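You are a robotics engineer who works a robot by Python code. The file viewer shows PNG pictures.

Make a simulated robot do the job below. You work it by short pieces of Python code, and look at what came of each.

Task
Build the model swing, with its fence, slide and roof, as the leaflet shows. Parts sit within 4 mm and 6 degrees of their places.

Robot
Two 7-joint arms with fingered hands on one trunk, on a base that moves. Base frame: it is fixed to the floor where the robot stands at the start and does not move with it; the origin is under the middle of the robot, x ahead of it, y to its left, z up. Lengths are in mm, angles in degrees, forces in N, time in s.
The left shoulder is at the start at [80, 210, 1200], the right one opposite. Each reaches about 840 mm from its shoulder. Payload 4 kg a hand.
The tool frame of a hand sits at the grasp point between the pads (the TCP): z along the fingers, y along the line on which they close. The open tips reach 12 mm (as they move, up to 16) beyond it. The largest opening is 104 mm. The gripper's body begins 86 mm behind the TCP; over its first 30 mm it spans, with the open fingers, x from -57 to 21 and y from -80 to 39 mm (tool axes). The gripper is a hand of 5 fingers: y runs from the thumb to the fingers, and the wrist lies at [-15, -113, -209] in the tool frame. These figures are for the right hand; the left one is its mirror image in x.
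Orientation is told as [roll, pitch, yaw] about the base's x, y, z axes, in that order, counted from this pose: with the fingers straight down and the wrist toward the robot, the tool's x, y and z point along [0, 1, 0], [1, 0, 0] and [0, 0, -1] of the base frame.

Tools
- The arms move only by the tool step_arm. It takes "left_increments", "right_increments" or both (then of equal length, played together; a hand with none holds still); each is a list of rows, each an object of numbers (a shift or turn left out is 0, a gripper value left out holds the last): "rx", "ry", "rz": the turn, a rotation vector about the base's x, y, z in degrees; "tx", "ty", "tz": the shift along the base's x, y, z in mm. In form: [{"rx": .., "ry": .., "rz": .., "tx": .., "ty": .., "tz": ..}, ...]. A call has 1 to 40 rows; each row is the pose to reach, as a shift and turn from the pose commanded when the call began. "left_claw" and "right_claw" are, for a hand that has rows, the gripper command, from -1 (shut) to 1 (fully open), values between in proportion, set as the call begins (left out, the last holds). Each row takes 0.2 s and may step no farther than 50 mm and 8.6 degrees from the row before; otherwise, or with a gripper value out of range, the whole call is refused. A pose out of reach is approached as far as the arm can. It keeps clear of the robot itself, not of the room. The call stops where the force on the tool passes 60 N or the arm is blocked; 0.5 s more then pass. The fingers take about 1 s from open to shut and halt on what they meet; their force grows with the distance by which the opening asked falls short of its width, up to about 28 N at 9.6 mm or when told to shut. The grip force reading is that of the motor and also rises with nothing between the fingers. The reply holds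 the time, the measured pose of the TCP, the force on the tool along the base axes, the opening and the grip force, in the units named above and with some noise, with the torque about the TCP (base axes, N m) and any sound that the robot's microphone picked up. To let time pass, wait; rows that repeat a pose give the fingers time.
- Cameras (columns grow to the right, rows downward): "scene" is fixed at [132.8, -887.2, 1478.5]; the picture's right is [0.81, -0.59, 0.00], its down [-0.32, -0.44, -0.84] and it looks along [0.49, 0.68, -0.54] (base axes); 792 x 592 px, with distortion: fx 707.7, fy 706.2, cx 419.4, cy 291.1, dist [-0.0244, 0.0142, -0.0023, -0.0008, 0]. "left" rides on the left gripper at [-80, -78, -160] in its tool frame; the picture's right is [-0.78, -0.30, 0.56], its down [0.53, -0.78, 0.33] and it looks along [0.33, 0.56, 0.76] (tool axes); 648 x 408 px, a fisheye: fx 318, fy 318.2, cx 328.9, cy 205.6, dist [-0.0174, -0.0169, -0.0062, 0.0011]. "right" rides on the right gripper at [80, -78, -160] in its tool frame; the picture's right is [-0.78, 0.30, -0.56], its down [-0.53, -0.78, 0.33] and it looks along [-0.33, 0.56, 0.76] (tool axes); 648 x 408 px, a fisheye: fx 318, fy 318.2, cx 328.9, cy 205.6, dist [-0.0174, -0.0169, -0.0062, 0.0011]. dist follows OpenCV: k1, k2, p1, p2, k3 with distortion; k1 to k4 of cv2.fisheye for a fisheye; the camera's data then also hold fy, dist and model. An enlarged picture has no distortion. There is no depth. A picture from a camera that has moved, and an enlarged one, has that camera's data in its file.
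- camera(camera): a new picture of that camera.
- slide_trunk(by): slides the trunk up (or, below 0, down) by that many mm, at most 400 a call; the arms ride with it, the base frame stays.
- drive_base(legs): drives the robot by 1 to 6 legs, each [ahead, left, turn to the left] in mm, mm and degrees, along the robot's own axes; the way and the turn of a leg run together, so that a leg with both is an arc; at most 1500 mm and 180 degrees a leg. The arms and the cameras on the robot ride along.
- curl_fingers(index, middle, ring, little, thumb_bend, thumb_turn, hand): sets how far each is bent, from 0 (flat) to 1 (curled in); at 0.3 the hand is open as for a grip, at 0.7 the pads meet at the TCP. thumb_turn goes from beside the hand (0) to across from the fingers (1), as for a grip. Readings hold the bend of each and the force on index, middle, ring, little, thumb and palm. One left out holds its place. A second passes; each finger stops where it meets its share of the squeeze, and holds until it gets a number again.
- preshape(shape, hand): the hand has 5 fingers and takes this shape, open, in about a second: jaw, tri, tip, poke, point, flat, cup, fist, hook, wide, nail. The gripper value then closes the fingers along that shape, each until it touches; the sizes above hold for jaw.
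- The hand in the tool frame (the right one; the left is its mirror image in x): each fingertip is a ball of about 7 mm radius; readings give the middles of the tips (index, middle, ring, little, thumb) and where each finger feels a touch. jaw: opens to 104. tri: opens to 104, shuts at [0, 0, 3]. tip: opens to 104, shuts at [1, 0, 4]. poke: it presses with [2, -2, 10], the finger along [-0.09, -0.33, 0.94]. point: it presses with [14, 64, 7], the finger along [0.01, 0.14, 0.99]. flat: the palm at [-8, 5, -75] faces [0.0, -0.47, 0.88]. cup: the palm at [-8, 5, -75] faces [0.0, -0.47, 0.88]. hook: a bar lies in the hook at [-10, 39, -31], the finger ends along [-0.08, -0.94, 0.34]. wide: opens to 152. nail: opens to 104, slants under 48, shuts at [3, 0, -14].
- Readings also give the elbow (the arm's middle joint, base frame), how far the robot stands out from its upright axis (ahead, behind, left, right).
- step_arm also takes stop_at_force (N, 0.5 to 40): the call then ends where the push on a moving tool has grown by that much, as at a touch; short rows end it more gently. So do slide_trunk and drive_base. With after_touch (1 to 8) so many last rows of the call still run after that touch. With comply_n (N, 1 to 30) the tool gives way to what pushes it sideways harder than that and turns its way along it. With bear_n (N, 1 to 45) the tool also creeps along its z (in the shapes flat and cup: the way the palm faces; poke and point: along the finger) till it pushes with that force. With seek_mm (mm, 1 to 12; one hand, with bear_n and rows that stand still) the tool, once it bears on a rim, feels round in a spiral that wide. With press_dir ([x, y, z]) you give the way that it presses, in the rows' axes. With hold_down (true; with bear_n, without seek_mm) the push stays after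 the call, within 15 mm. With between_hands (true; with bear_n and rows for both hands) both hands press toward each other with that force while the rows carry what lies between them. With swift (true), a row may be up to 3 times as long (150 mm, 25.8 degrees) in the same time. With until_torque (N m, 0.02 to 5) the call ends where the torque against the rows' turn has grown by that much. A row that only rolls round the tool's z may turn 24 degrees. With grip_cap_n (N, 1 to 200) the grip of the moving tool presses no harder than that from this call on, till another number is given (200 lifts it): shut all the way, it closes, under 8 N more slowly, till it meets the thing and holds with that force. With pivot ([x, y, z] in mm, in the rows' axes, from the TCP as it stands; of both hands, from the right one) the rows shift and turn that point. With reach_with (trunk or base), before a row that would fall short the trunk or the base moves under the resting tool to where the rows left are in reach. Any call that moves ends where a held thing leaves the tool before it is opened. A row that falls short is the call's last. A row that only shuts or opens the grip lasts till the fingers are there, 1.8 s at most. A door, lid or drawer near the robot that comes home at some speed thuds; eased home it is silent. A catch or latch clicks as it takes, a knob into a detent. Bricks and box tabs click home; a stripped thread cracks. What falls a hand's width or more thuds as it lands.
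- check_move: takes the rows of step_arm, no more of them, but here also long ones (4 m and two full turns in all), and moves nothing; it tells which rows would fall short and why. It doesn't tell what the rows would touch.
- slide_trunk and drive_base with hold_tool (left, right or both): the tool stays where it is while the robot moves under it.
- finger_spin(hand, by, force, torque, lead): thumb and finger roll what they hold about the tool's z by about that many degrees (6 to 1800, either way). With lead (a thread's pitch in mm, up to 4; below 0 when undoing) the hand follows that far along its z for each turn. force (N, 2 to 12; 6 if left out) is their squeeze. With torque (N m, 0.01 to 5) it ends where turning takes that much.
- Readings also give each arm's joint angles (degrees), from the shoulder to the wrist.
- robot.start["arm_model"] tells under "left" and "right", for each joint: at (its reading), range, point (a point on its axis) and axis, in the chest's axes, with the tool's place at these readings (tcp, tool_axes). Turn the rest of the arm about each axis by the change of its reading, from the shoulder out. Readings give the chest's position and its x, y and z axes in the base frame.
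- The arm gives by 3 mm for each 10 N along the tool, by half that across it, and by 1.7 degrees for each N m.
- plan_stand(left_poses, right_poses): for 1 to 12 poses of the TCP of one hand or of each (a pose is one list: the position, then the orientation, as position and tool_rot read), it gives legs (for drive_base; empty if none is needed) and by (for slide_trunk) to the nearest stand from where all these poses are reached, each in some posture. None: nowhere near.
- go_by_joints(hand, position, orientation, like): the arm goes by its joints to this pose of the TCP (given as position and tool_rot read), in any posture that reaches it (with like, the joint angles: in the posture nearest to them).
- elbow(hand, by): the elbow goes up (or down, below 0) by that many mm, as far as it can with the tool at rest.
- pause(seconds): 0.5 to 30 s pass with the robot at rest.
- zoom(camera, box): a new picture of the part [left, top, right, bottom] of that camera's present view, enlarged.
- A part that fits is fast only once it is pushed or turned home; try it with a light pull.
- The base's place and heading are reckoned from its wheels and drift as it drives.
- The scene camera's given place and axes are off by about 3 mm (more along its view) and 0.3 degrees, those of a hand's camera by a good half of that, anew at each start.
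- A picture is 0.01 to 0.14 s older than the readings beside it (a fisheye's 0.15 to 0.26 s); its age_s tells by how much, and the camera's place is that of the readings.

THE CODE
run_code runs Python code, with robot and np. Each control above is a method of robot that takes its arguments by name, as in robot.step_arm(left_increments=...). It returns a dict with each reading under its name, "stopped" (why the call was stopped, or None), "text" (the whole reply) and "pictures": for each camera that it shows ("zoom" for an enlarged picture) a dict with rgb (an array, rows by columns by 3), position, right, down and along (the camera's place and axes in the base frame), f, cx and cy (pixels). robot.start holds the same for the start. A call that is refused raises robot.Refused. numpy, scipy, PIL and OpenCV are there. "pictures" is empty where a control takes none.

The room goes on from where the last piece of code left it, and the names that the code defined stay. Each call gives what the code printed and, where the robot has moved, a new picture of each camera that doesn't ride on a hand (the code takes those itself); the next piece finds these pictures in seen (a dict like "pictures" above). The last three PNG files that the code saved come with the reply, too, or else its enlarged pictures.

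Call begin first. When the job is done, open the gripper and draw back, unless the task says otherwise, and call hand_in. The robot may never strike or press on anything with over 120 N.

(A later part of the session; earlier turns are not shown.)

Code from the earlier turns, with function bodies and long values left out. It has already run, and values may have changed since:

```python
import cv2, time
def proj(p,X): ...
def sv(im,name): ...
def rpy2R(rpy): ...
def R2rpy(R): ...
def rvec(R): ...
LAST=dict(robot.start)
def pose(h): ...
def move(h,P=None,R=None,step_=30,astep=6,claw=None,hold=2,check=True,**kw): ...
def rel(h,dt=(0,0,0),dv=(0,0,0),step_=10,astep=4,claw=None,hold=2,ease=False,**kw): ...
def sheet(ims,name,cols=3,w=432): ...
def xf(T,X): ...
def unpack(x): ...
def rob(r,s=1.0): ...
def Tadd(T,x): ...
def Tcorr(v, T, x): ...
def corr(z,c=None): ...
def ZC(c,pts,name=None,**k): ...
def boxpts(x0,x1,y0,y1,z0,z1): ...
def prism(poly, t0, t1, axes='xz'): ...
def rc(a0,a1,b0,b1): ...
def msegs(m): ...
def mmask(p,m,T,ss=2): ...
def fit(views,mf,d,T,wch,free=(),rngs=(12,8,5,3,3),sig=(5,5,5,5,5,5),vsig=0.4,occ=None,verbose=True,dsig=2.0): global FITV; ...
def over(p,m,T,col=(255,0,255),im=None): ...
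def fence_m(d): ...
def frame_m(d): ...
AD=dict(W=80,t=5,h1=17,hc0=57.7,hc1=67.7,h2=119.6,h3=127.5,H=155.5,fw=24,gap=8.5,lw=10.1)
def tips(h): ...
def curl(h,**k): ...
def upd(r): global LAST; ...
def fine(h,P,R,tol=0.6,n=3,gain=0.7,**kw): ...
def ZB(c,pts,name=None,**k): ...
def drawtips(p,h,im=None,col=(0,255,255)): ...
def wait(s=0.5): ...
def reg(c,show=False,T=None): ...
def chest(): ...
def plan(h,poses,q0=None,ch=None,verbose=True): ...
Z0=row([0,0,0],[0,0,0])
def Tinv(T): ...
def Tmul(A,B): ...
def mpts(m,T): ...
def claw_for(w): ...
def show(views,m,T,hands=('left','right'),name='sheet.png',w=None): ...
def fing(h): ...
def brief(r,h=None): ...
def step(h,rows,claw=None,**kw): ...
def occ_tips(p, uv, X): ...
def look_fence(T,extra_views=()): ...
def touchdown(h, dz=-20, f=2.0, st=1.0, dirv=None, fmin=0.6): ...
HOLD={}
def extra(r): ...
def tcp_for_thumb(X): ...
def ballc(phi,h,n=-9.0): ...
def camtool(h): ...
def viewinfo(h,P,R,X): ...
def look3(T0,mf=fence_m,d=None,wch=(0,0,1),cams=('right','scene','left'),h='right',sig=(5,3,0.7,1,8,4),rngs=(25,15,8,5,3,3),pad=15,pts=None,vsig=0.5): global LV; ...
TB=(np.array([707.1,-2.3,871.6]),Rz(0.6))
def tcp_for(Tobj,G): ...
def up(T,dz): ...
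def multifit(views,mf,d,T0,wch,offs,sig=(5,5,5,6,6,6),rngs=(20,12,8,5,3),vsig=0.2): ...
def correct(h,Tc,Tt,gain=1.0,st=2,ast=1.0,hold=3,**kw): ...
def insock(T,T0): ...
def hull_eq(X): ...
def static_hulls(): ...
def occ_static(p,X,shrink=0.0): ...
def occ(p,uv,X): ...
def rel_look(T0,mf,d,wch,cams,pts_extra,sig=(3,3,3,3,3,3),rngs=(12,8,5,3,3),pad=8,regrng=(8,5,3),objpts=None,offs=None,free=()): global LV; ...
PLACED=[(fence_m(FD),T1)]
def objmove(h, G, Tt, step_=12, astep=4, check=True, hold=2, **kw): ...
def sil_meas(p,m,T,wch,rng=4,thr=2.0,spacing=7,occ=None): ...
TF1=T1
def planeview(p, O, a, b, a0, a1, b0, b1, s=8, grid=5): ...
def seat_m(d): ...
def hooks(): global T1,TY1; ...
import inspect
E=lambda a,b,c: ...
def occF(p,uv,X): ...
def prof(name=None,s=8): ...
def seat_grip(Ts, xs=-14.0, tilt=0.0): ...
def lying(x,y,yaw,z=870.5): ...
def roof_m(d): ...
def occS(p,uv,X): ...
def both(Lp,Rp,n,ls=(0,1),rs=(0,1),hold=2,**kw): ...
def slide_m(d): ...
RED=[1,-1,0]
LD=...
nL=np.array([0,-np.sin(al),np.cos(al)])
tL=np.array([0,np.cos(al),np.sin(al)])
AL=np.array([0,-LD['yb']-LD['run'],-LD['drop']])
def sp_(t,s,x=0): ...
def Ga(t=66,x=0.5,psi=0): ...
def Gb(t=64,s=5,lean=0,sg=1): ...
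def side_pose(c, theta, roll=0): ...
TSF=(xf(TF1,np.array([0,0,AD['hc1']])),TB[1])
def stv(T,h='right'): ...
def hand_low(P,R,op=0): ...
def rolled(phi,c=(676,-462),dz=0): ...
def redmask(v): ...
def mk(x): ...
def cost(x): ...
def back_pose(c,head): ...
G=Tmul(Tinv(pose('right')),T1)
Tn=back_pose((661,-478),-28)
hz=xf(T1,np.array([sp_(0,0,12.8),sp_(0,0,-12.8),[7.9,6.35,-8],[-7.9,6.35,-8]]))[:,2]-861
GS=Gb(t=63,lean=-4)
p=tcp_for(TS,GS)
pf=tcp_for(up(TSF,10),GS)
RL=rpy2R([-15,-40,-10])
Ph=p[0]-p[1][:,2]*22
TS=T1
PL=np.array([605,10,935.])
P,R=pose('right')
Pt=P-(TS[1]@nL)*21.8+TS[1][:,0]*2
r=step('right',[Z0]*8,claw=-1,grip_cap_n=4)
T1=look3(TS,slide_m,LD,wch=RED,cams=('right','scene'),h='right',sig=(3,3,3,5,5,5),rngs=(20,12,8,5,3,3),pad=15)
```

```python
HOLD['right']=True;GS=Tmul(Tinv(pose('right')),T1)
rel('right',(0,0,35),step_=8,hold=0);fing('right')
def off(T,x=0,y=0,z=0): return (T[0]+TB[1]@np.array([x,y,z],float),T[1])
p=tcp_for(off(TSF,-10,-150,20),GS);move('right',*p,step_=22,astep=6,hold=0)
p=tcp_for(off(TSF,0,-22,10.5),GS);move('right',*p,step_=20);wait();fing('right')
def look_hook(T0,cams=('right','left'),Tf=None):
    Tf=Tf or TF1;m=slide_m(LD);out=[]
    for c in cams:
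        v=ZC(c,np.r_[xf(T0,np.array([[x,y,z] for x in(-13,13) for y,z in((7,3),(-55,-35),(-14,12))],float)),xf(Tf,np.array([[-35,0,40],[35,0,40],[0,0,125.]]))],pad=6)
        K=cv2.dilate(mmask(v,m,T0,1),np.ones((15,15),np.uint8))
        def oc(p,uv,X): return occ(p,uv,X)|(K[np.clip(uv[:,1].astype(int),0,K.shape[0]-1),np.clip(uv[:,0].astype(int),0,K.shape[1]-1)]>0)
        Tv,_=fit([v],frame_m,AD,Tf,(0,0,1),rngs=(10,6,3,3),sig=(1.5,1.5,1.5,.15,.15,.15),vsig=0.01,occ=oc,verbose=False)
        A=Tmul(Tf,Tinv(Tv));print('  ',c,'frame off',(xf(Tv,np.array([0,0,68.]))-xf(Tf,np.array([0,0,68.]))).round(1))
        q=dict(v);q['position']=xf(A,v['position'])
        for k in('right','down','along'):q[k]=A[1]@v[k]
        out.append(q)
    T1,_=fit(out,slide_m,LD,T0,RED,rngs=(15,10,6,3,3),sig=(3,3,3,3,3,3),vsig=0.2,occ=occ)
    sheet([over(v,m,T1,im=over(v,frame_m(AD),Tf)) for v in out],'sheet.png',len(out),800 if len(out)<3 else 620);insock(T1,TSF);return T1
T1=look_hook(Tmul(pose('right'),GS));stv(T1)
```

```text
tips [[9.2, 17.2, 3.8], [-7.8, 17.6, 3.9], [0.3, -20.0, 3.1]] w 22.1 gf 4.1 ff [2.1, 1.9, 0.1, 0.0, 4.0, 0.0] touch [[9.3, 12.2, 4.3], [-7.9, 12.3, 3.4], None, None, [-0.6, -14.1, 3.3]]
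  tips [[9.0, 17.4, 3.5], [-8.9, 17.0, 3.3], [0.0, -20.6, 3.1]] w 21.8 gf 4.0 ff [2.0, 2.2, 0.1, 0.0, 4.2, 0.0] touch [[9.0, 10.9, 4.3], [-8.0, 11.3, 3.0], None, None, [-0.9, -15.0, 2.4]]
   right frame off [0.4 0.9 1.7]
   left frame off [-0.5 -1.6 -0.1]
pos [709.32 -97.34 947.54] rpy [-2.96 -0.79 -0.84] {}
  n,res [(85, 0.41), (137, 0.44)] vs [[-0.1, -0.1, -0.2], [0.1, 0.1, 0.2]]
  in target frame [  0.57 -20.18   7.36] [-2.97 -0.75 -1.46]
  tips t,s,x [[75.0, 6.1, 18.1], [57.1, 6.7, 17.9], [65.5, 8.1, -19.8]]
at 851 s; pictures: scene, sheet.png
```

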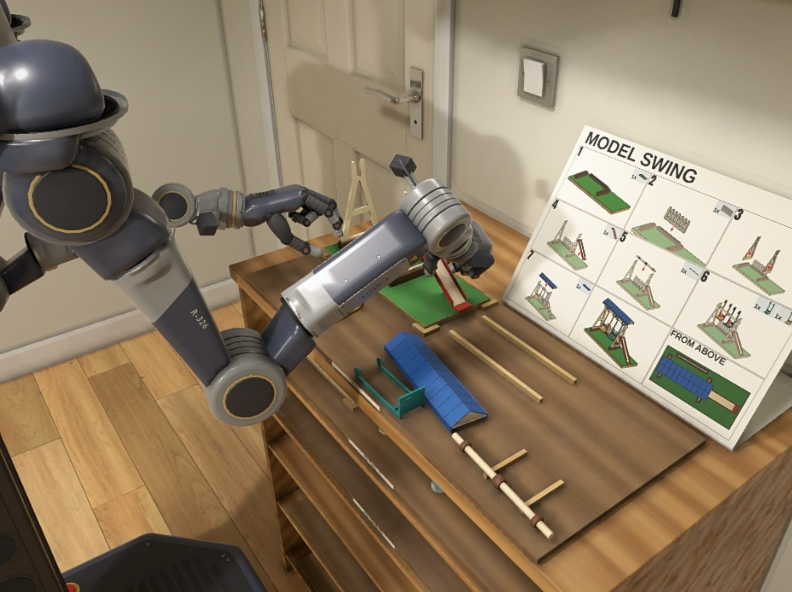

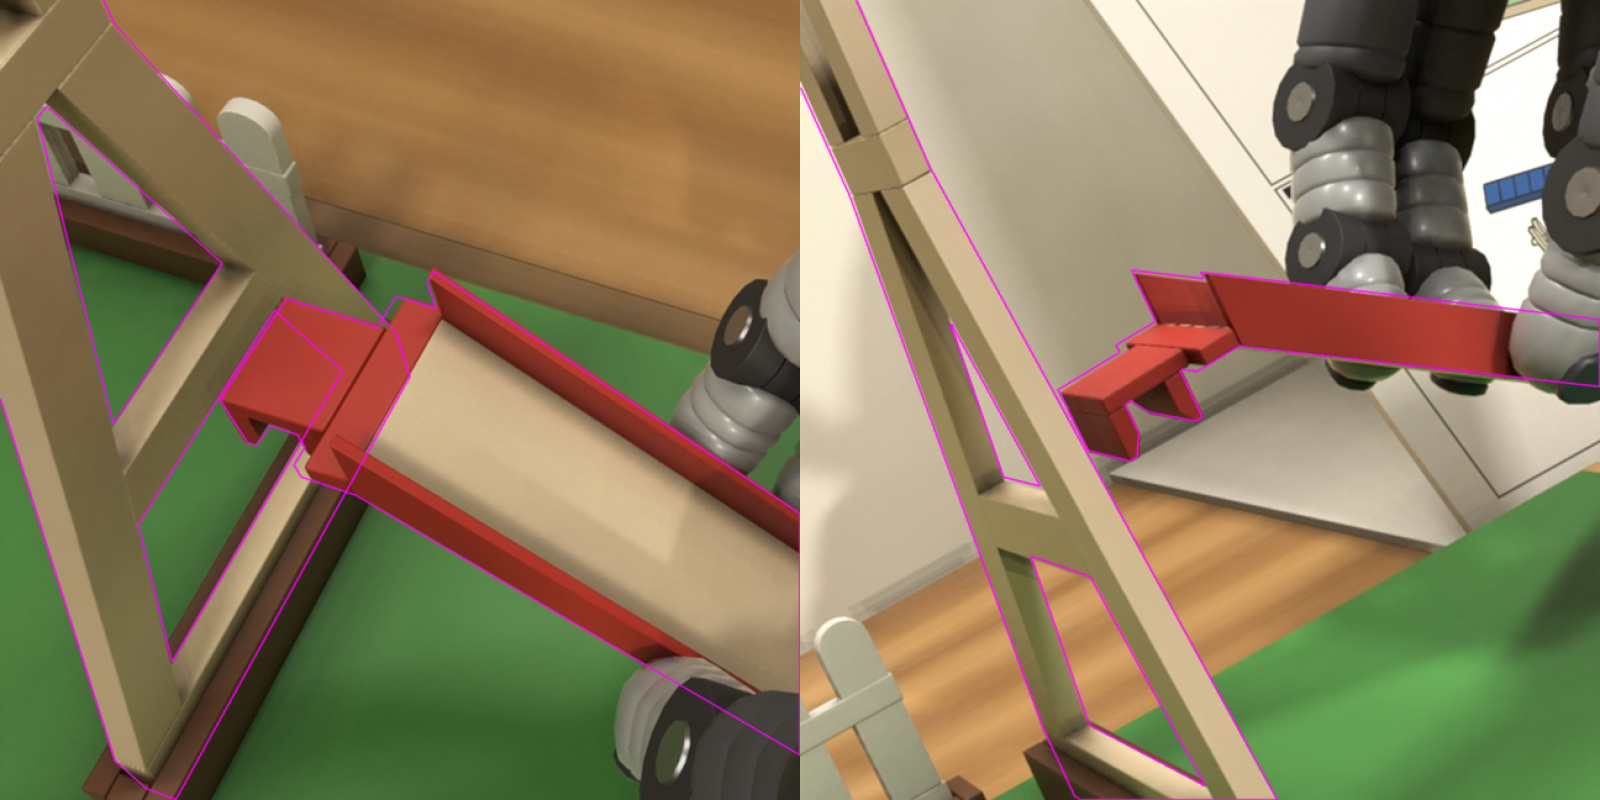

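```python
T1=correct('right',T1,off(TSF,0,-12,12),st=3,ast=1)
T1=look_hook(T1)
Ee=Tmul(Tinv(TSF),T1)
if Ee[0][2]>9.8 and abs(Ee[0][0])<2.3:
    T1=correct('right',T1,off(TSF,0,0,11),st=2.5,ast=1,stop_at_force=3)
    T1=look_hook(T1);stv(T1)
```

```text
right frame off [ 0.7 -0.5  0.4]
   left frame off [-0.6 -1.5 -0.1]
pos [706.77 -90.47 952.94] rpy [-0.41 -0.01  1.93] {}
  n,res [(87, 0.23), (62, 0.64)] vs [[-0.0, -0.1, -0.1], [0.0, 0.1, 0.1]]
  in target frame [ -1.91 -13.27  12.76] [-0.41 -0.01  1.33]
   right frame off [0.1 0.5 0.9]
   left frame off [-0.6 -1.5 -0. ]
pos [710.59 -77.   951.55] rpy [ 1.74 -1.23 -0.76] {}
  n,res [(81, 0.57), (94, 0.7)] vs [[-0.0, -0.0, -0.0], [0.0, 0.0, 0.0]]
  in target frame [ 2.06  0.15 11.37] [ 1.72 -1.25 -1.34]
  tips t,s,x [[74.6, 4.5, 19.3], [57.2, 4.1, 19.1], [65.7, 8.0, -18.6]]
at 855 s; pictures: scene, sheet.png
```

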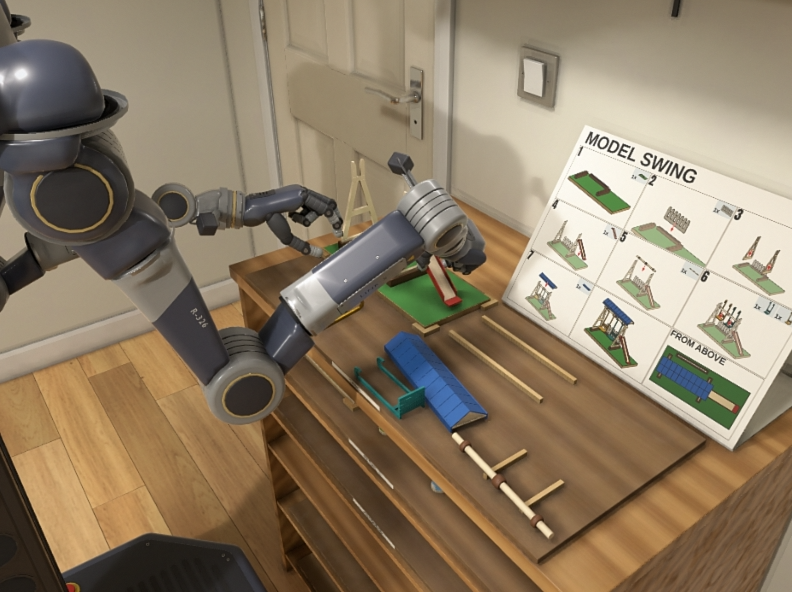

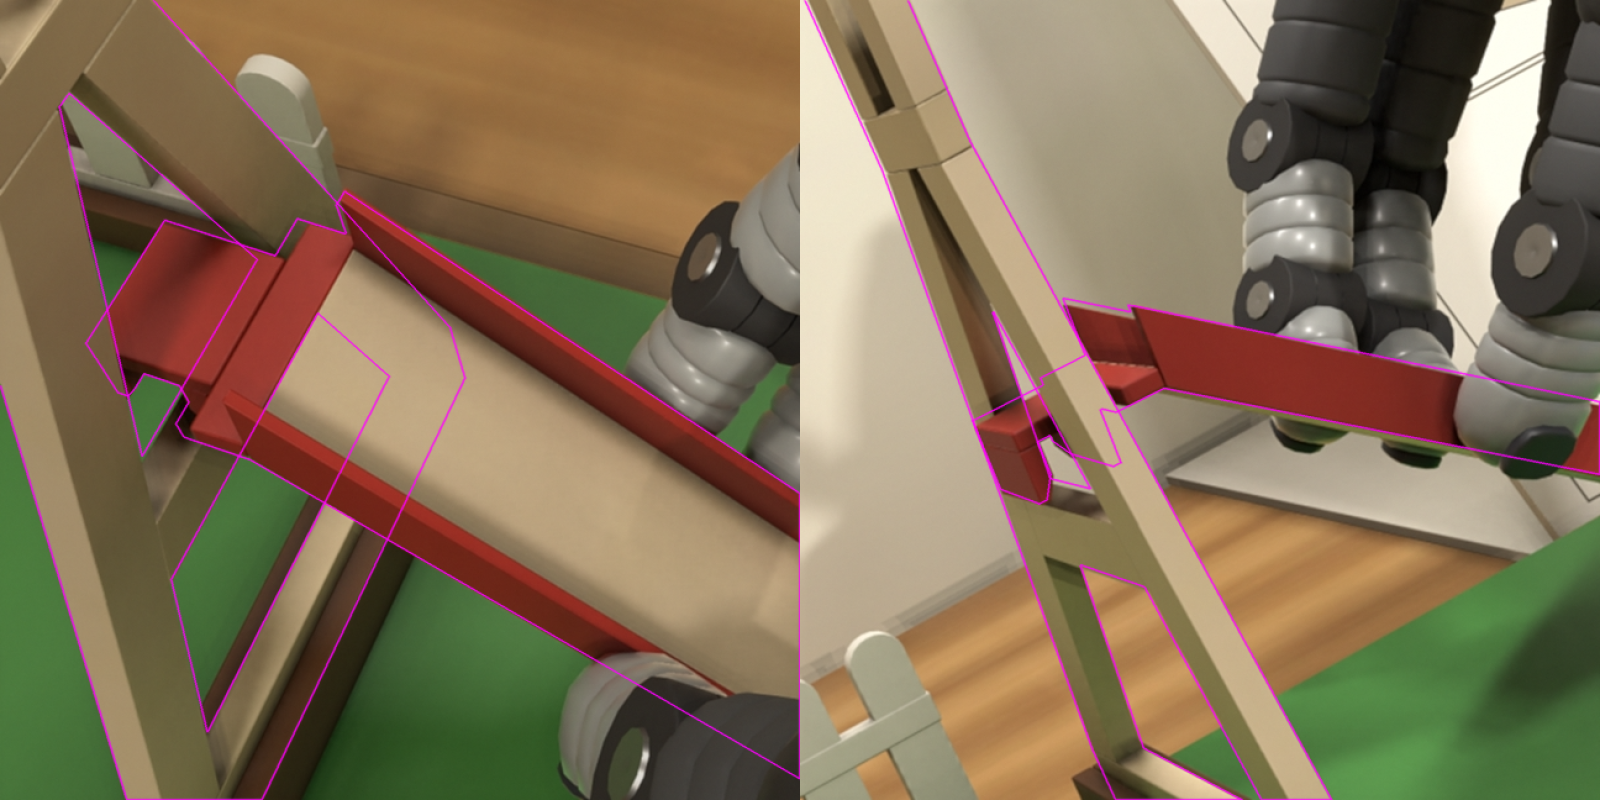

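```python
T1=correct('right',T1,off(TSF,0,0,11),gain=0.55,st=2,ast=0.6)
r=rel('right',(0,0,-7),step_=1,hold=2,stop_at_force=2.5);wait();fing('right');print(LAST['right_mean force'])
T1=look_hook((T1[0]+[0,0,-7],T1[1]),cams=('right','left'));stv(T1)
print('foot height',xf(T1,np.array([sp_(0,0,12.8),sp_(0,0,-12.8),AL+[0,-14,0]]))[:,2]-TB[0][2],'foot in plate',xf(Tinv(TB),xf(T1,AL)))
```

```text
tips [[9.0, 17.4, 3.5], [-8.4, 17.3, 4.8], [0.0, -20.6, 2.5]] w 22.7 gf 3.7 ff [2.3, 2.2, 0.0, 0.1, 4.5, 0.0] touch [[9.4, 12.4, 4.5], [-9.3, 12.4, 3.7], None, None, [-0.7, -13.9, 3.6]]
[-0.24, -0.29, 0.04]
   right frame off [-0.4 -0.5 -0.9]
   left frame off [-0.6 -1.6  0. ]
pos [708.63 -77.29 945.45] rpy [ 1.54 -1.68  1.14] {}
  n,res [(13, 0.3), (110, 0.27)] vs [[0.0, 0.0, 0.0], [-0.0, -0.0, -0.0]]
  in target frame [ 0.09 -0.12  5.27] [ 1.55 -1.67  0.56]
  tips t,s,x [[72.9, 3.7, 16.9], [55.5, 3.4, 16.4], [64.9, 7.3, -21.2]]
foot height [4.61 3.85 3.85] foot in plate [   3.76 -177.89    4.23]
at 860 s; pictures: scene, sheet.png
```

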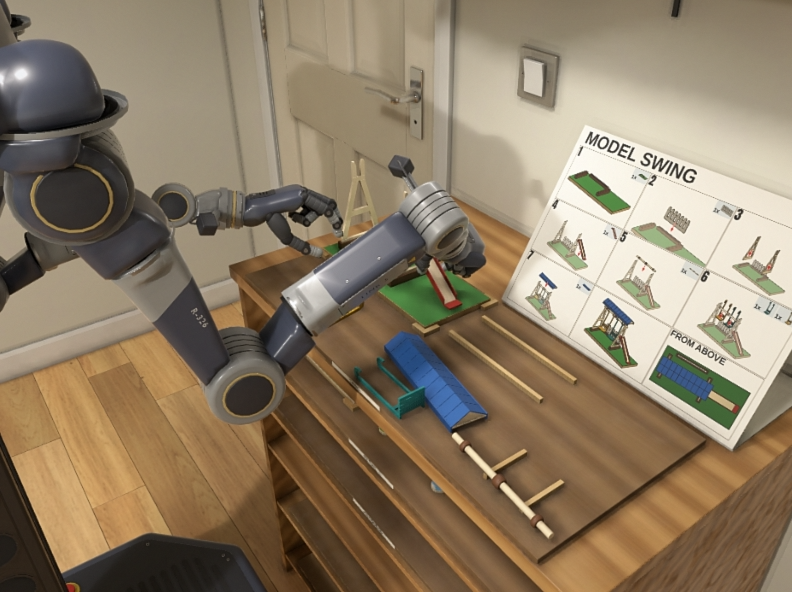

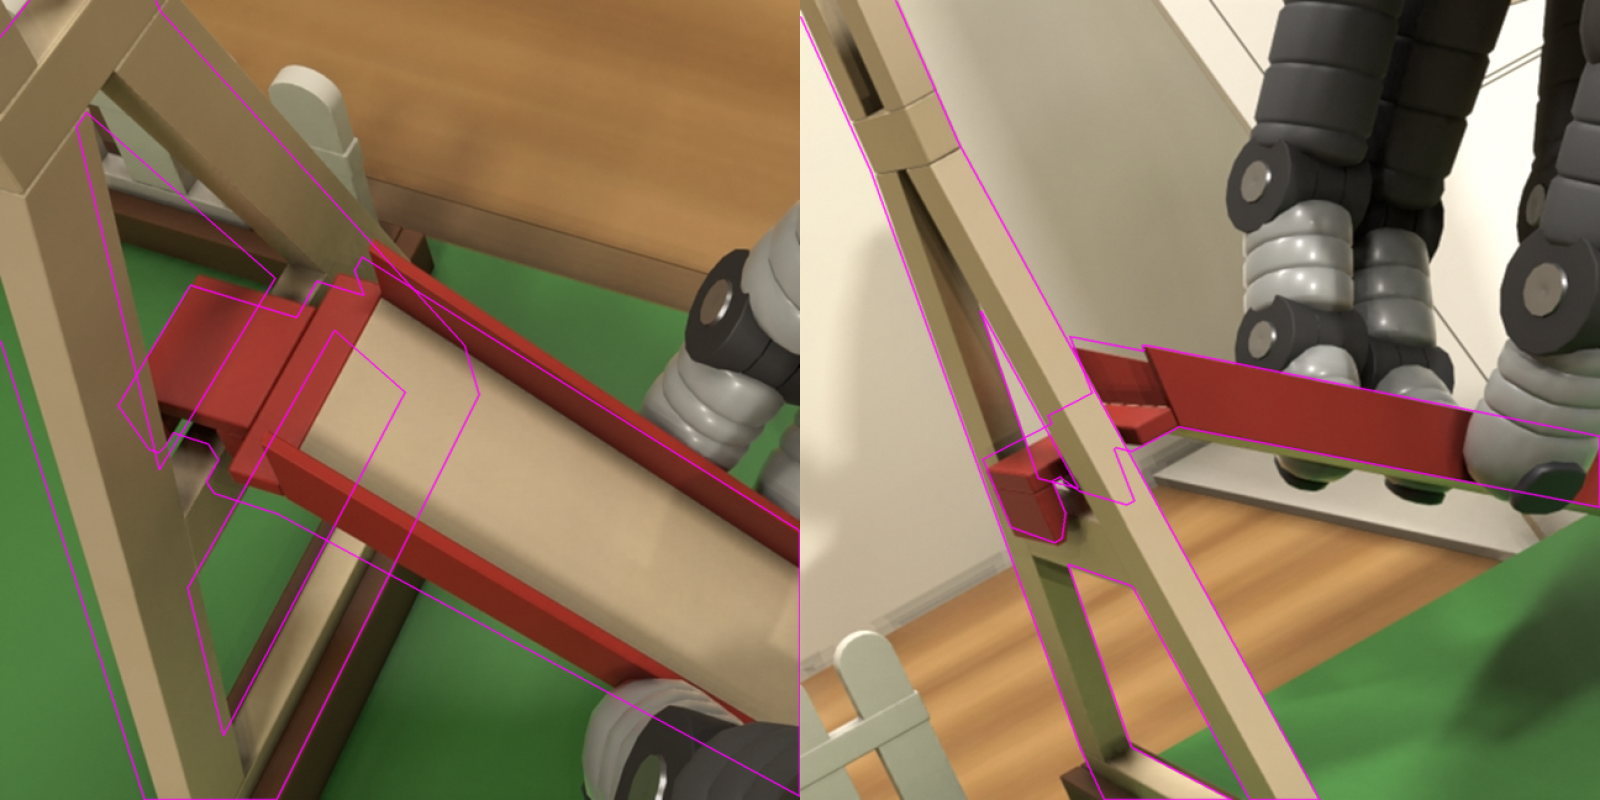

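```python
src=inspect.getsource(look_hook).replace("rngs=(10,6,3,3),sig=(1.5,1.5,1.5,.15,.15,.15)","rngs=(30,18,10,6,3,3),sig=(2,2,2,.15,.15,.15)").replace("(-55,-35)","(-119,-67)")
exec(src)
T1=look_hook(T1,cams=('right','left'))
vsc=ZC('scene',xf(T1,np.array([sp_(-14,0,20),sp_(-14,0,-20),sp_(100,10,20),sp_(100,10,-20)])),pad=10);sv(over(vsc,slide_m(LD),T1),'v0.png')
print('foot height',xf(T1,np.array([sp_(0,0,12.8),sp_(0,0,-12.8),AL+[0,-14,0]]))[:,2]-TB[0][2],'foot in plate',xf(Tinv(TB),xf(T1,AL)),'hook',xf(Tinv(TB),T1[0]),'frame',xf(Tinv(TB),TF1[0]))
```

```text
right frame off [ 0.8 -1.7  1.2]
   left frame off [-0.6 -1.5 -0.1]
pos [708.57 -77.32 945.59] rpy [ 1.68 -1.05  0.24] {}
  n,res [(65, 0.44), (205, 0.22)] vs [[0.0, 0.0, 0.0], [-0.0, -0.0, -0.0]]
  in target frame [ 0.03 -0.15  5.41] [ 1.68 -1.06 -0.34]
foot height [4.33 3.86 3.68] foot in plate [   1.32 -177.78    4.09] hook [  0.68 -75.03  73.99] frame [  0.55 -75.02   0.88]
at 860 s; pictures: sheet.png, v0.png
```

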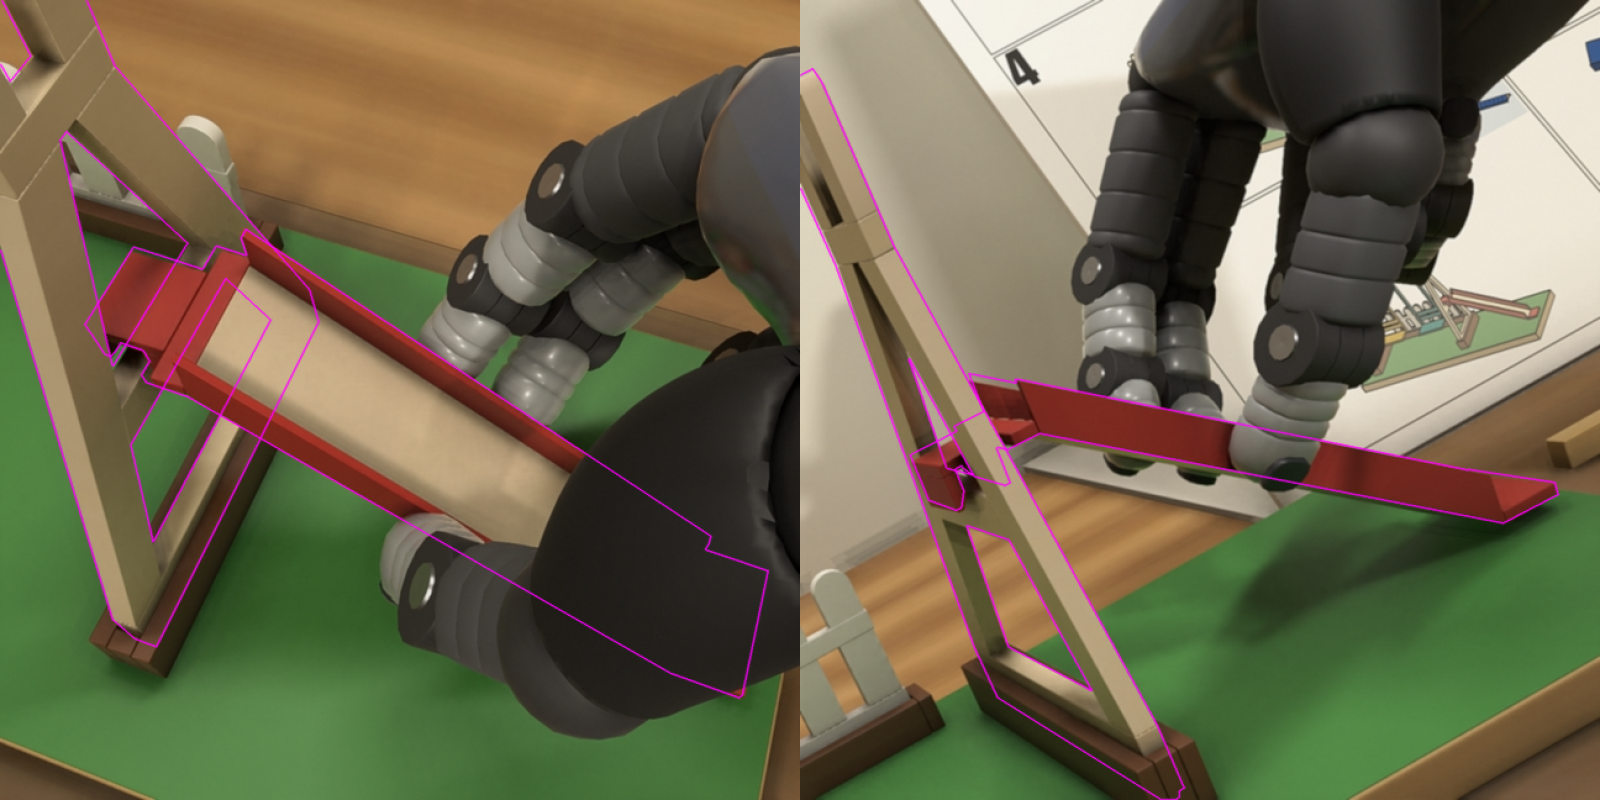

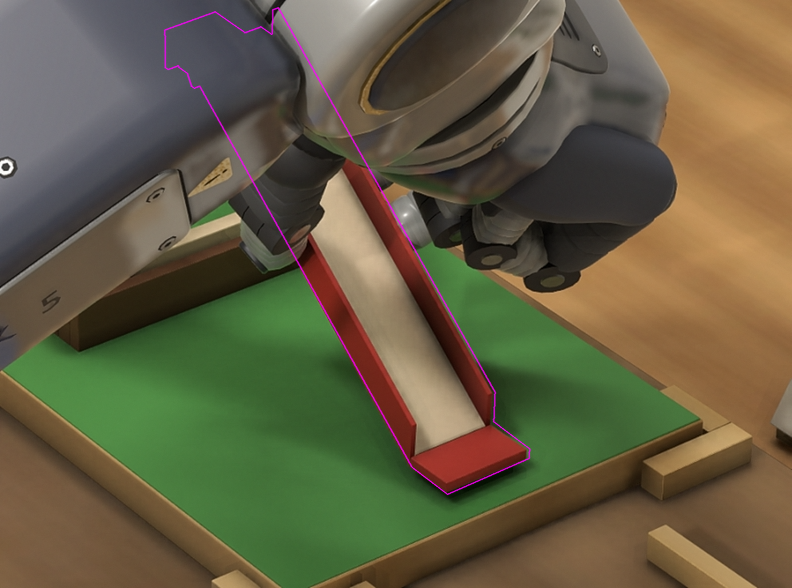

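```python
r=rel('right',(-0.4,0,-5),step_=1,hold=3,stop_at_force=2.5);wait();fing('right');print(LAST['right_mean force'])
step('right',[Z0]*5,claw=claw_for(40));HOLD['right']=False;fing('right')
P,R=pose('right');rel('right',-R[:,2]*30,step_=6);wait()
T1=look_hook(TSF,cams=('right','left'))
vsc=ZC('scene',xf(T1,np.array([sp_(-14,0,20),sp_(-14,0,-20),sp_(100,10,20),sp_(100,10,-20)])),pad=10);sv(over(vsc,slide_m(LD),T1),'v0.png')
print('foot height',xf(T1,np.array([sp_(0,0,12.8),sp_(0,0,-12.8),AL+[0,-14,0]]))[:,2]-TB[0][2],'foot in plate',xf(Tinv(TB),xf(T1,AL)),'hook',xf(Tinv(TB),T1[0]))
```

```text
tips [[9.0, 17.4, 3.5], [-8.6, 17.7, 3.6], [0.0, -20.6, 2.5]] w 22.3 gf 4.4 ff [2.7, 1.7, 0.1, 0.0, 4.5, 0.0] touch [[9.7, 11.4, 4.6], [-9.3, 11.8, 4.1], None, None, [-0.5, -14.1, 3.1]]
[-0.39, 0.04, 1.92]
  tips [[9.0, 27.1, 5.0], [-10.2, 26.8, 5.0], [-0.2, -27.5, 3.7]] w 39.8 gf 0.0 ff [0.1, 0.0, 0.0, 0.1, 0.0, 0.0] touch None
   right frame off [0.2 0.1 0.6]
   left frame off [-0.6 -1.5 -0.1]
pos [708.75 -76.97 939.76] rpy [ 0.81 -0.19  1.2 ] {}
  n,res [(72, 0.4), (252, 0.31)] vs [[0.0, 0.0, -0.0], [-0.0, -0.0, 0.0]]
  in target frame [ 0.21  0.2  -0.42] [ 0.81 -0.18  0.6 ]
foot height [-0.13 -0.21 -0.37] foot in plate [   2.18 -178.47   -0.17] hook [  0.87 -74.68  68.16]
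at 866 s; pictures: scene, sheet.png, v0.png
```

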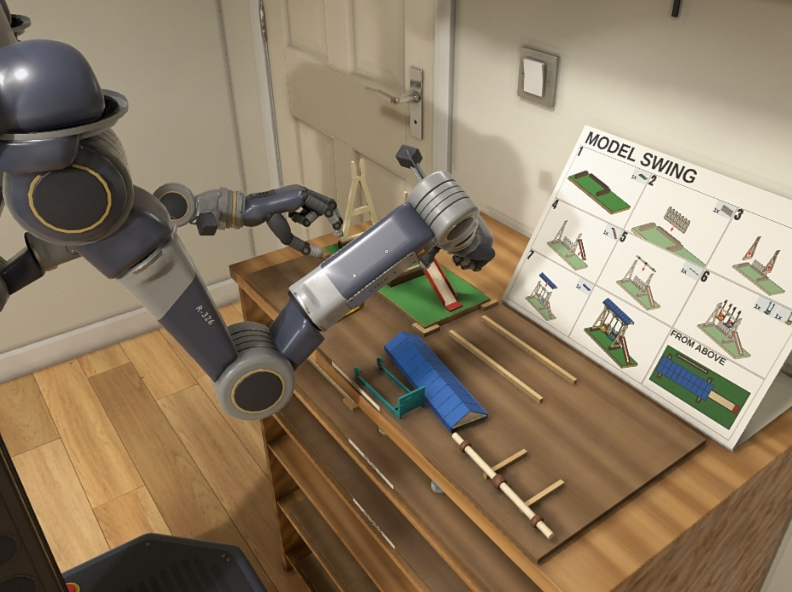

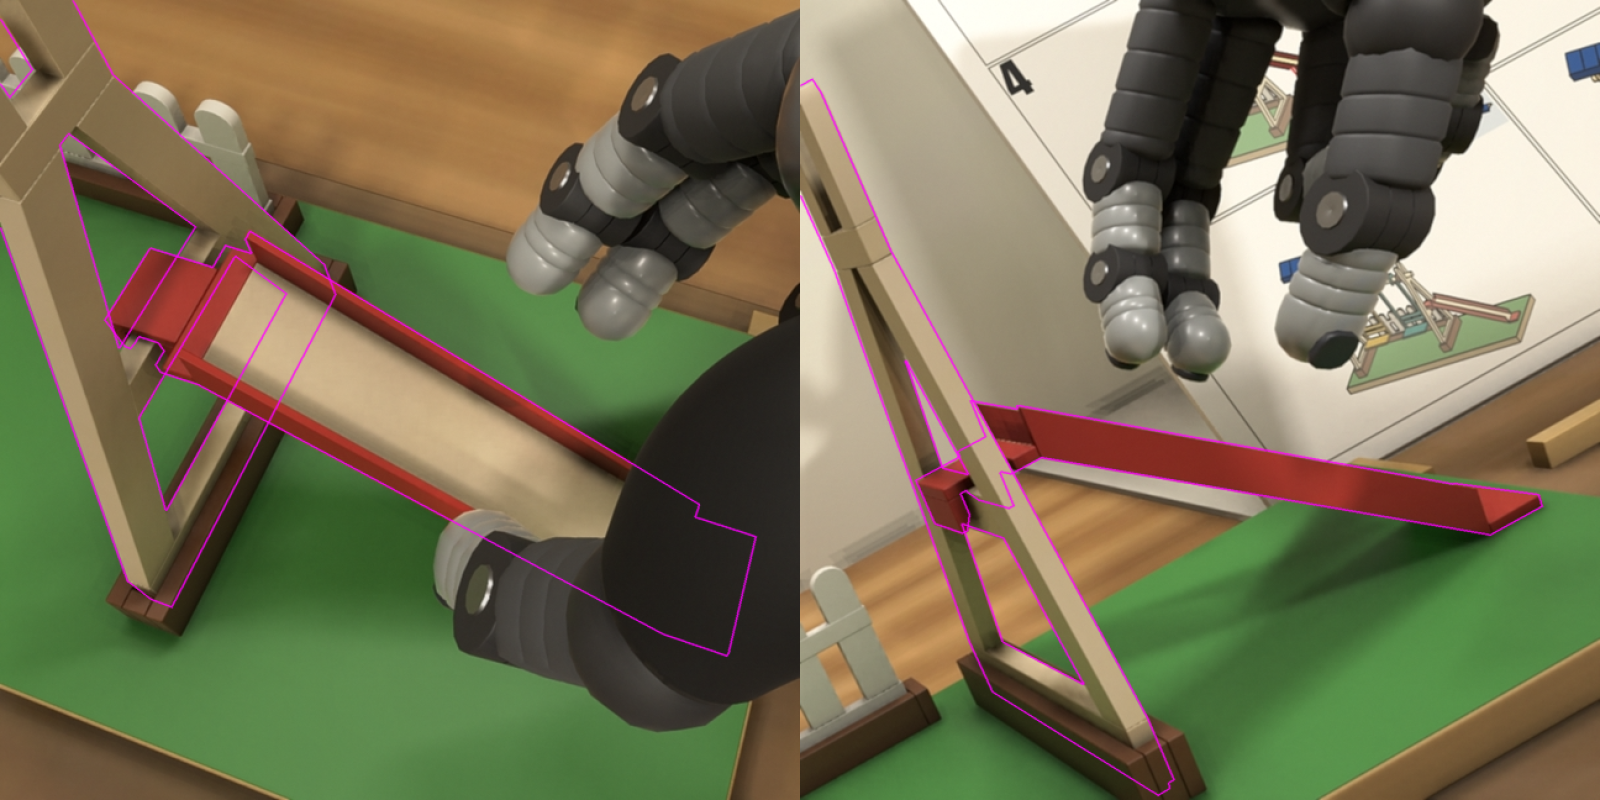

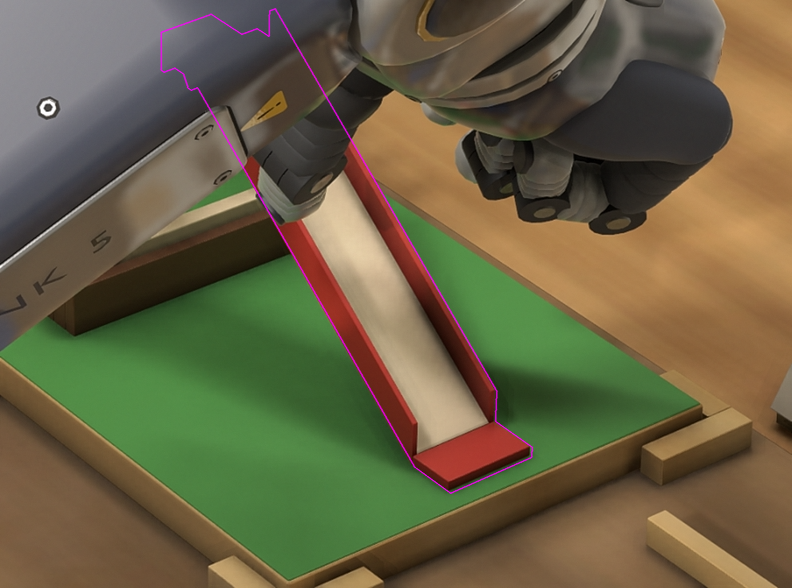

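```python
TSL=T1;PLACED.append((slide_m(LD),TSL));SH_=static_hulls()
print([(T[0].round(1),rvec(T[1]).round(1)) for _,T in PLACED])
P,R=pose('right');rel('right',(-40,-50,40),step_=20)
def circ(r,n=12): return [(r*np.cos(a),r*np.sin(a)) for a in np.arange(n)*2*np.pi/n]
def beam_m(d):
    m=[prism(circ(d['r']*1.017),-d['L']/2,d['L']/2)]
    for c in(-d['c'],0,d['c']):
        m.append(prism(circ(d['R']*1.017),c-d['w']/2+1.8,c+d['w']/2-1.8));m.append(prism(circ(d['R']*1.017-1.2),c-d['w']/2,c+d['w']/2))
    return m
MD=dict(r=4.,L=180.,c=67.,R=6.8,w=8.)
TM=(np.array([535,-490,873.]),np.eye(3));bp=np.array([[x,y,z] for x in(520,555) for y in(-590,-395) for z in(861,882)],float)
move('right',np.array([610,-400,1000.]),rpy2R([10,0,0]),step_=35)
BV=[]
for P_,R_ in((np.array([590,-590,960.]),rpy2R([0,0,0])),(np.array([560,-580,950.]),rpy2R([0,-25,10]))):
    print(viewinfo('right',P_,R_,TM[0]));move('right',P_,R_,step_=30);wait();wait();BV.append(ZC('right',bp,pad=3))
move('right',np.array([640,-250,1010.]),rpy2R([0,-25,-20]),step_=35);wait();BV.append(ZC('scene',bp,pad=3))
sheet([over(v,beam_m(MD),TM) for v in BV],'sheet.png',3,660)
```

```text
[(array([760. ,  -1.4, 872. ]), array([-0. ,  3.4,  0.6])), (array([708.4, -77.3, 872.5]), array([-0.1,  0.1,  0.4])), (array([706. ,  73.3, 872.9]), array([0.1, 0.2, 0.7])), (array([708.7, -77. , 939.8]), array([ 0.8, -0.2,  1.2]))]
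(array([ 512., -510., 1120.]), np.float64(249.0), np.float64(126.0), np.float64(279.0))
(array([ 410., -525., 1062.]), np.float64(230.0), np.float64(144.0), np.float64(263.0))
  pose error [ 0.5 -1.9  1.4] [ 0.05 -0.3  -0.1 ]
  pose error [-0.7  0.8 -1.8] [0.07 0.19 0.1 ]
at 881 s; pictures: scene, sheet.png
```

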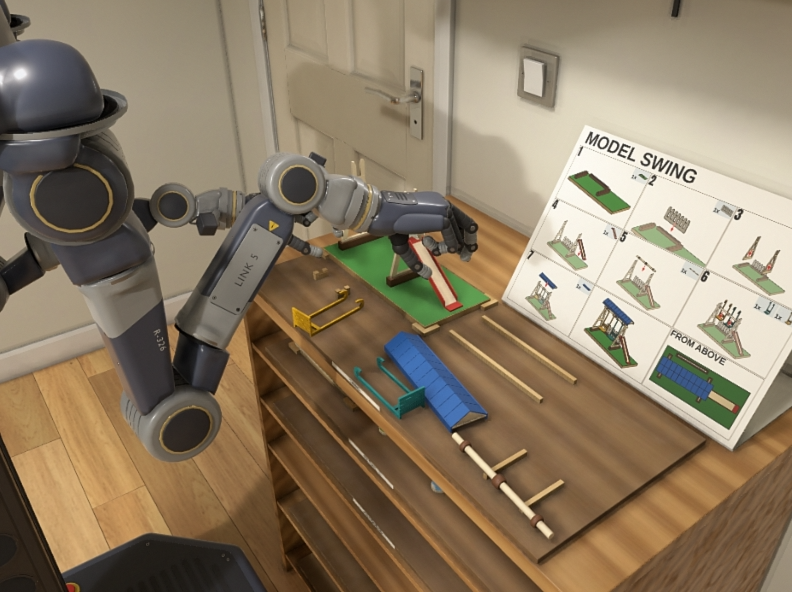

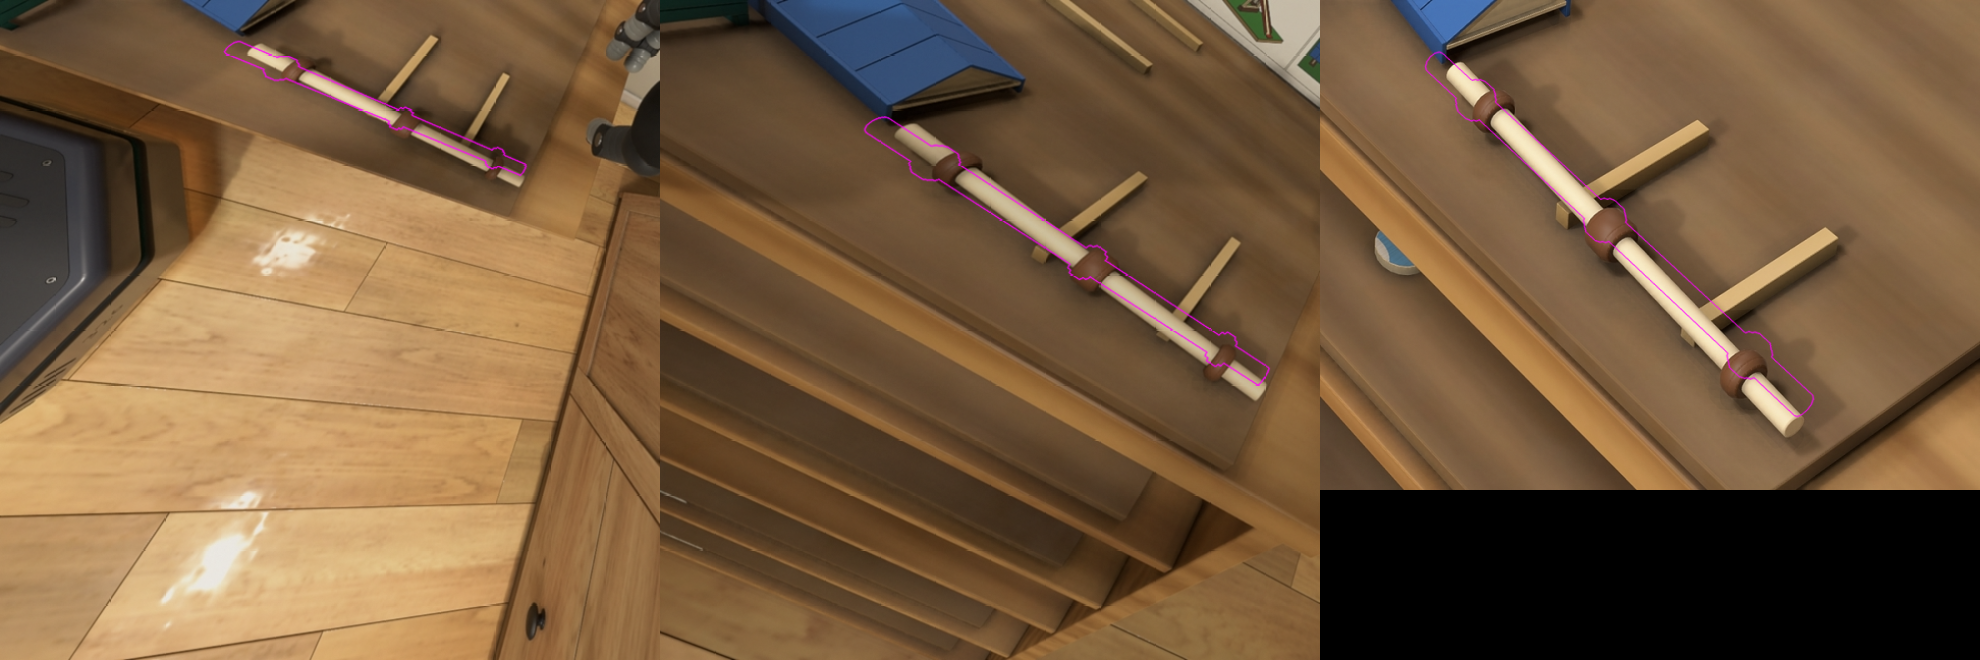

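```python
def rod_m(d): return [prism(circ(d['r']*1.008,16),-d['L']/2,d['L']/2)]
def occC(T):
    def f(p,uv,X):
        y=xf(Tinv(T),X)[:,1];return occ(p,uv,X)|(np.abs(y)<9)|(np.abs(np.abs(y)-MD['c'])<9)
    return f
TM=(np.array([535,-492,873.]),E(0,0,-4.3))
TM,_=fit(BV,rod_m,MD,TM,(0,0,1),rngs=(15,8,5),sig=(5,5,2,1,0.1,3),vsig=0.5,occ=occC(TM))
TM,MD=fit(BV,rod_m,MD,TM,(0,0,1),free=('r','L'),rngs=(12,5,5,3,3),sig=(5,5,2,1,0.1,3),vsig=0.5,occ=occC(TM),dsig=3)
ims=[]
for v in FITV[1:]:
    d_=v['position']-TM[0];ax=TM[1][:,1];w_=np.cross(ax,d_);w_/=np.linalg.norm(w_)
    ys=np.arange(-95,95,1/9);ws=np.arange(-12,12,1/9);Y,W_=np.meshgrid(ys,ws)
    uv=proj(v,TM[0]+Y.ravel()[:,None]*ax+W_.ravel()[:,None]*w_).astype(np.float32)
    im=np.ascontiguousarray(cv2.remap(v['rgb'],uv[:,0].reshape(Y.shape),uv[:,1].reshape(Y.shape),cv2.INTER_CUBIC))
    for a in range(-90,95,5): cv2.line(im,(int((a+95)*9),0),(int((a+95)*9),14 if a%10 else 24),(255,255,255),1);cv2.putText(im,str(a) if a%10==0 else '',(int((a+95)*9)-10,38),0,0.4,(0,255,255),1)
    for a in(-7,7): cv2.line(im,(0,int((a+12)*9)),(im.shape[1],int((a+12)*9)),(0,255,255),1)
    ims.append(im)
sv(np.concatenate(ims,0),'v0.png');sheet([over(v,beam_m(MD),TM) for v in FITV],'sheet.png',3,660)
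```

```text
pos [ 533.15 -490.88  873.43] rpy [ 0.05  0.   -3.57] {}
  n,res [(87, 0.31), (72, 0.18), (76, 0.21)] vs [[0.0, -0.0, -0.0], [-0.4, 0.0, -0.2], [0.4, -0.0, 0.2]]
pos [ 533.12 -490.69  873.55] rpy [ 0.01  0.   -3.58] {'r': 4.03, 'L': 180.46}
  n,res [(93, 0.29), (71, 0.13), (73, 0.15)] vs [[-0.0, 0.0, -0.0], [-0.4, 0.0, -0.2], [0.4, -0.0, 0.2]]
at 881 s; pictures: v0.png, sheet.png
```

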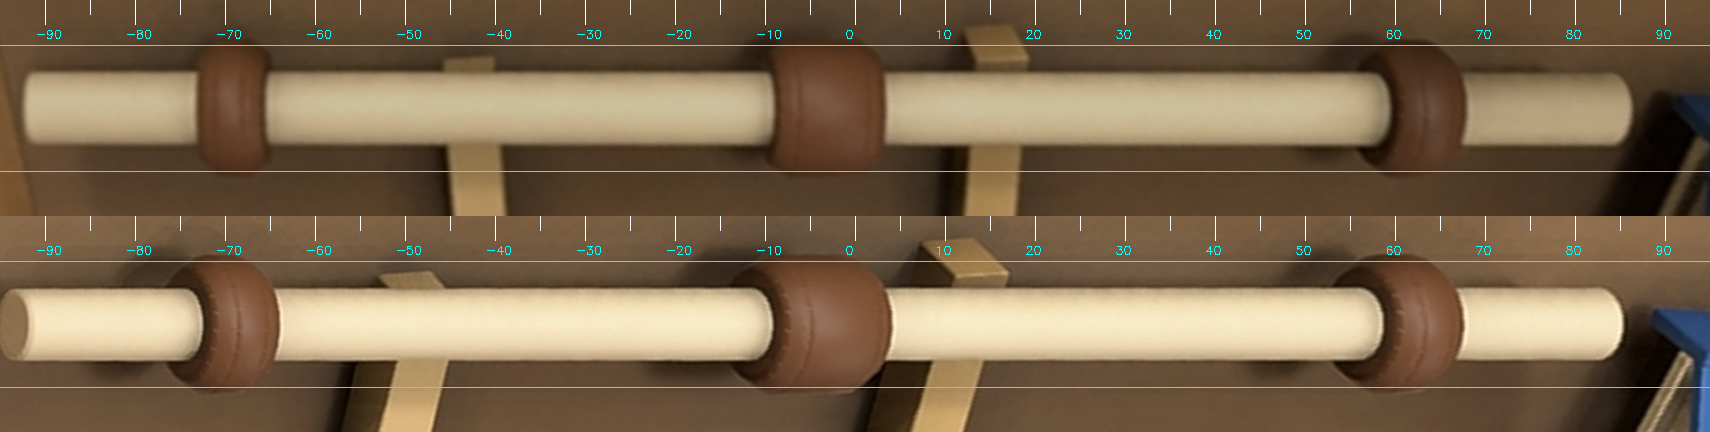

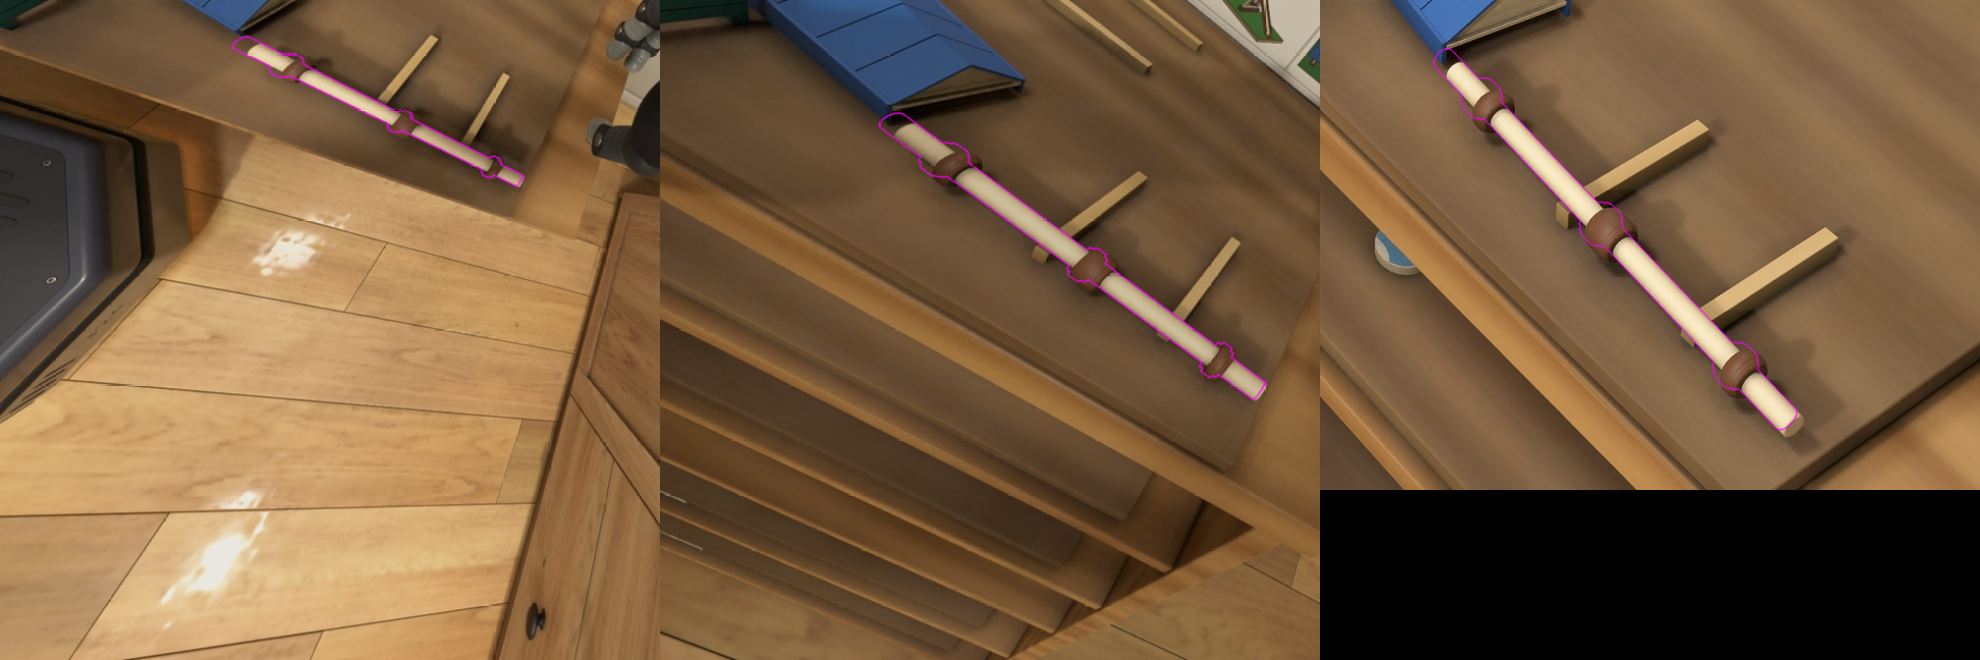

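```python
TM=(xf(TM,np.array([0,-3.5,0.])),TM[1]);MD.update(L=177.,c=65.5,R=7.4,r=4.)
def beam_m(d):
    m=[prism(circ(d['r']*1.008,16),-d['L']/2,d['L']/2)]
    for c,w in((-d['c'],8),(0,12),(d['c'],8)):
        m.append(prism(circ(d['R']*1.017),c-w/2+2.5,c+w/2-2.5));m.append(prism(circ(5.2),c-w/2,c+w/2))
    return m
def occC(T):
    def f(p,uv,X):
        y=xf(Tinv(T),X)[:,1];return occ(p,uv,X)|(np.abs(y)<10)|(np.abs(np.abs(y)-MD['c'])<8)
    return f
move('right',np.array([570,-420,990.]),rpy2R([0,-8,-10]),step_=35)
upd(robot.preshape(shape='nail',hand='right'));step('right',[Z0]*6,claw=claw_for(19),grip_cap_n=200);wait();fing('right')
t=np.array(LAST['right_fingertips']);mid=(t[0]+t[4])/2;Rg=rpy2R([0,0,-3.6])
Pc=xf(TM,np.array([0,-16,3.]));Pg=Pc-Rg@mid;print(mid,Pg)
move('right',Pg+[0,0,50],Rg,step_=25);move('right',Pg+[0,0,14],Rg,step_=7);fine('right',Pg+[0,0,14],Rg);wait()
def look_beam(T0,cams=('right','scene'),h='right',sig=(3,1.5,2,2,0.05,2),rngs=(12,8,5,3),pad=10):
    vs_=[ZC(c,mpts(beam_m(MD),T0),pad=pad) for c in cams]
    T1,_=fit(vs_,rod_m,MD,T0,(0,0,1),rngs=rngs,sig=sig,vsig=0.5,occ=occC(T0))
    t=tips(h)[[0,4]];print('  tips local',((t-T1[0])@T1[1]).round(1).tolist());show(vs_,beam_m(MD),T1,w=800 if len(cams)<3 else 620);return T1
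T1=look_beam(TM)
```

```text
tips [[2.4, 17.2, -14.2], [-9.0, -3.8, -47.1], [3.4, -17.3, -15.5]] w 19.5 gf 0.1 ff [0.0, 0.1, 0.0, 0.0, 0.0, 0.0] touch None
[  2.9   -0.05 -14.85] [ 531.77 -513.05  861.7 ]
  at [ 531.  -514.1  876.1] [ 0.2  0.1 -3.7] err [-0.77 -1.05  0.4 ]
pos [ 533.71 -495.67  872.73] rpy [-0.5  -0.03 -3.88] {}
  n,res [(33, 0.3), (41, 0.16)] vs [[-0.7, 0.3, -0.3], [0.7, -0.1, 0.4]]
  tips local [[15.8, -16.6, 17.4], [-18.7, -15.7, 18.8]]
at 896 s; pictures: scene, sheet.png
```

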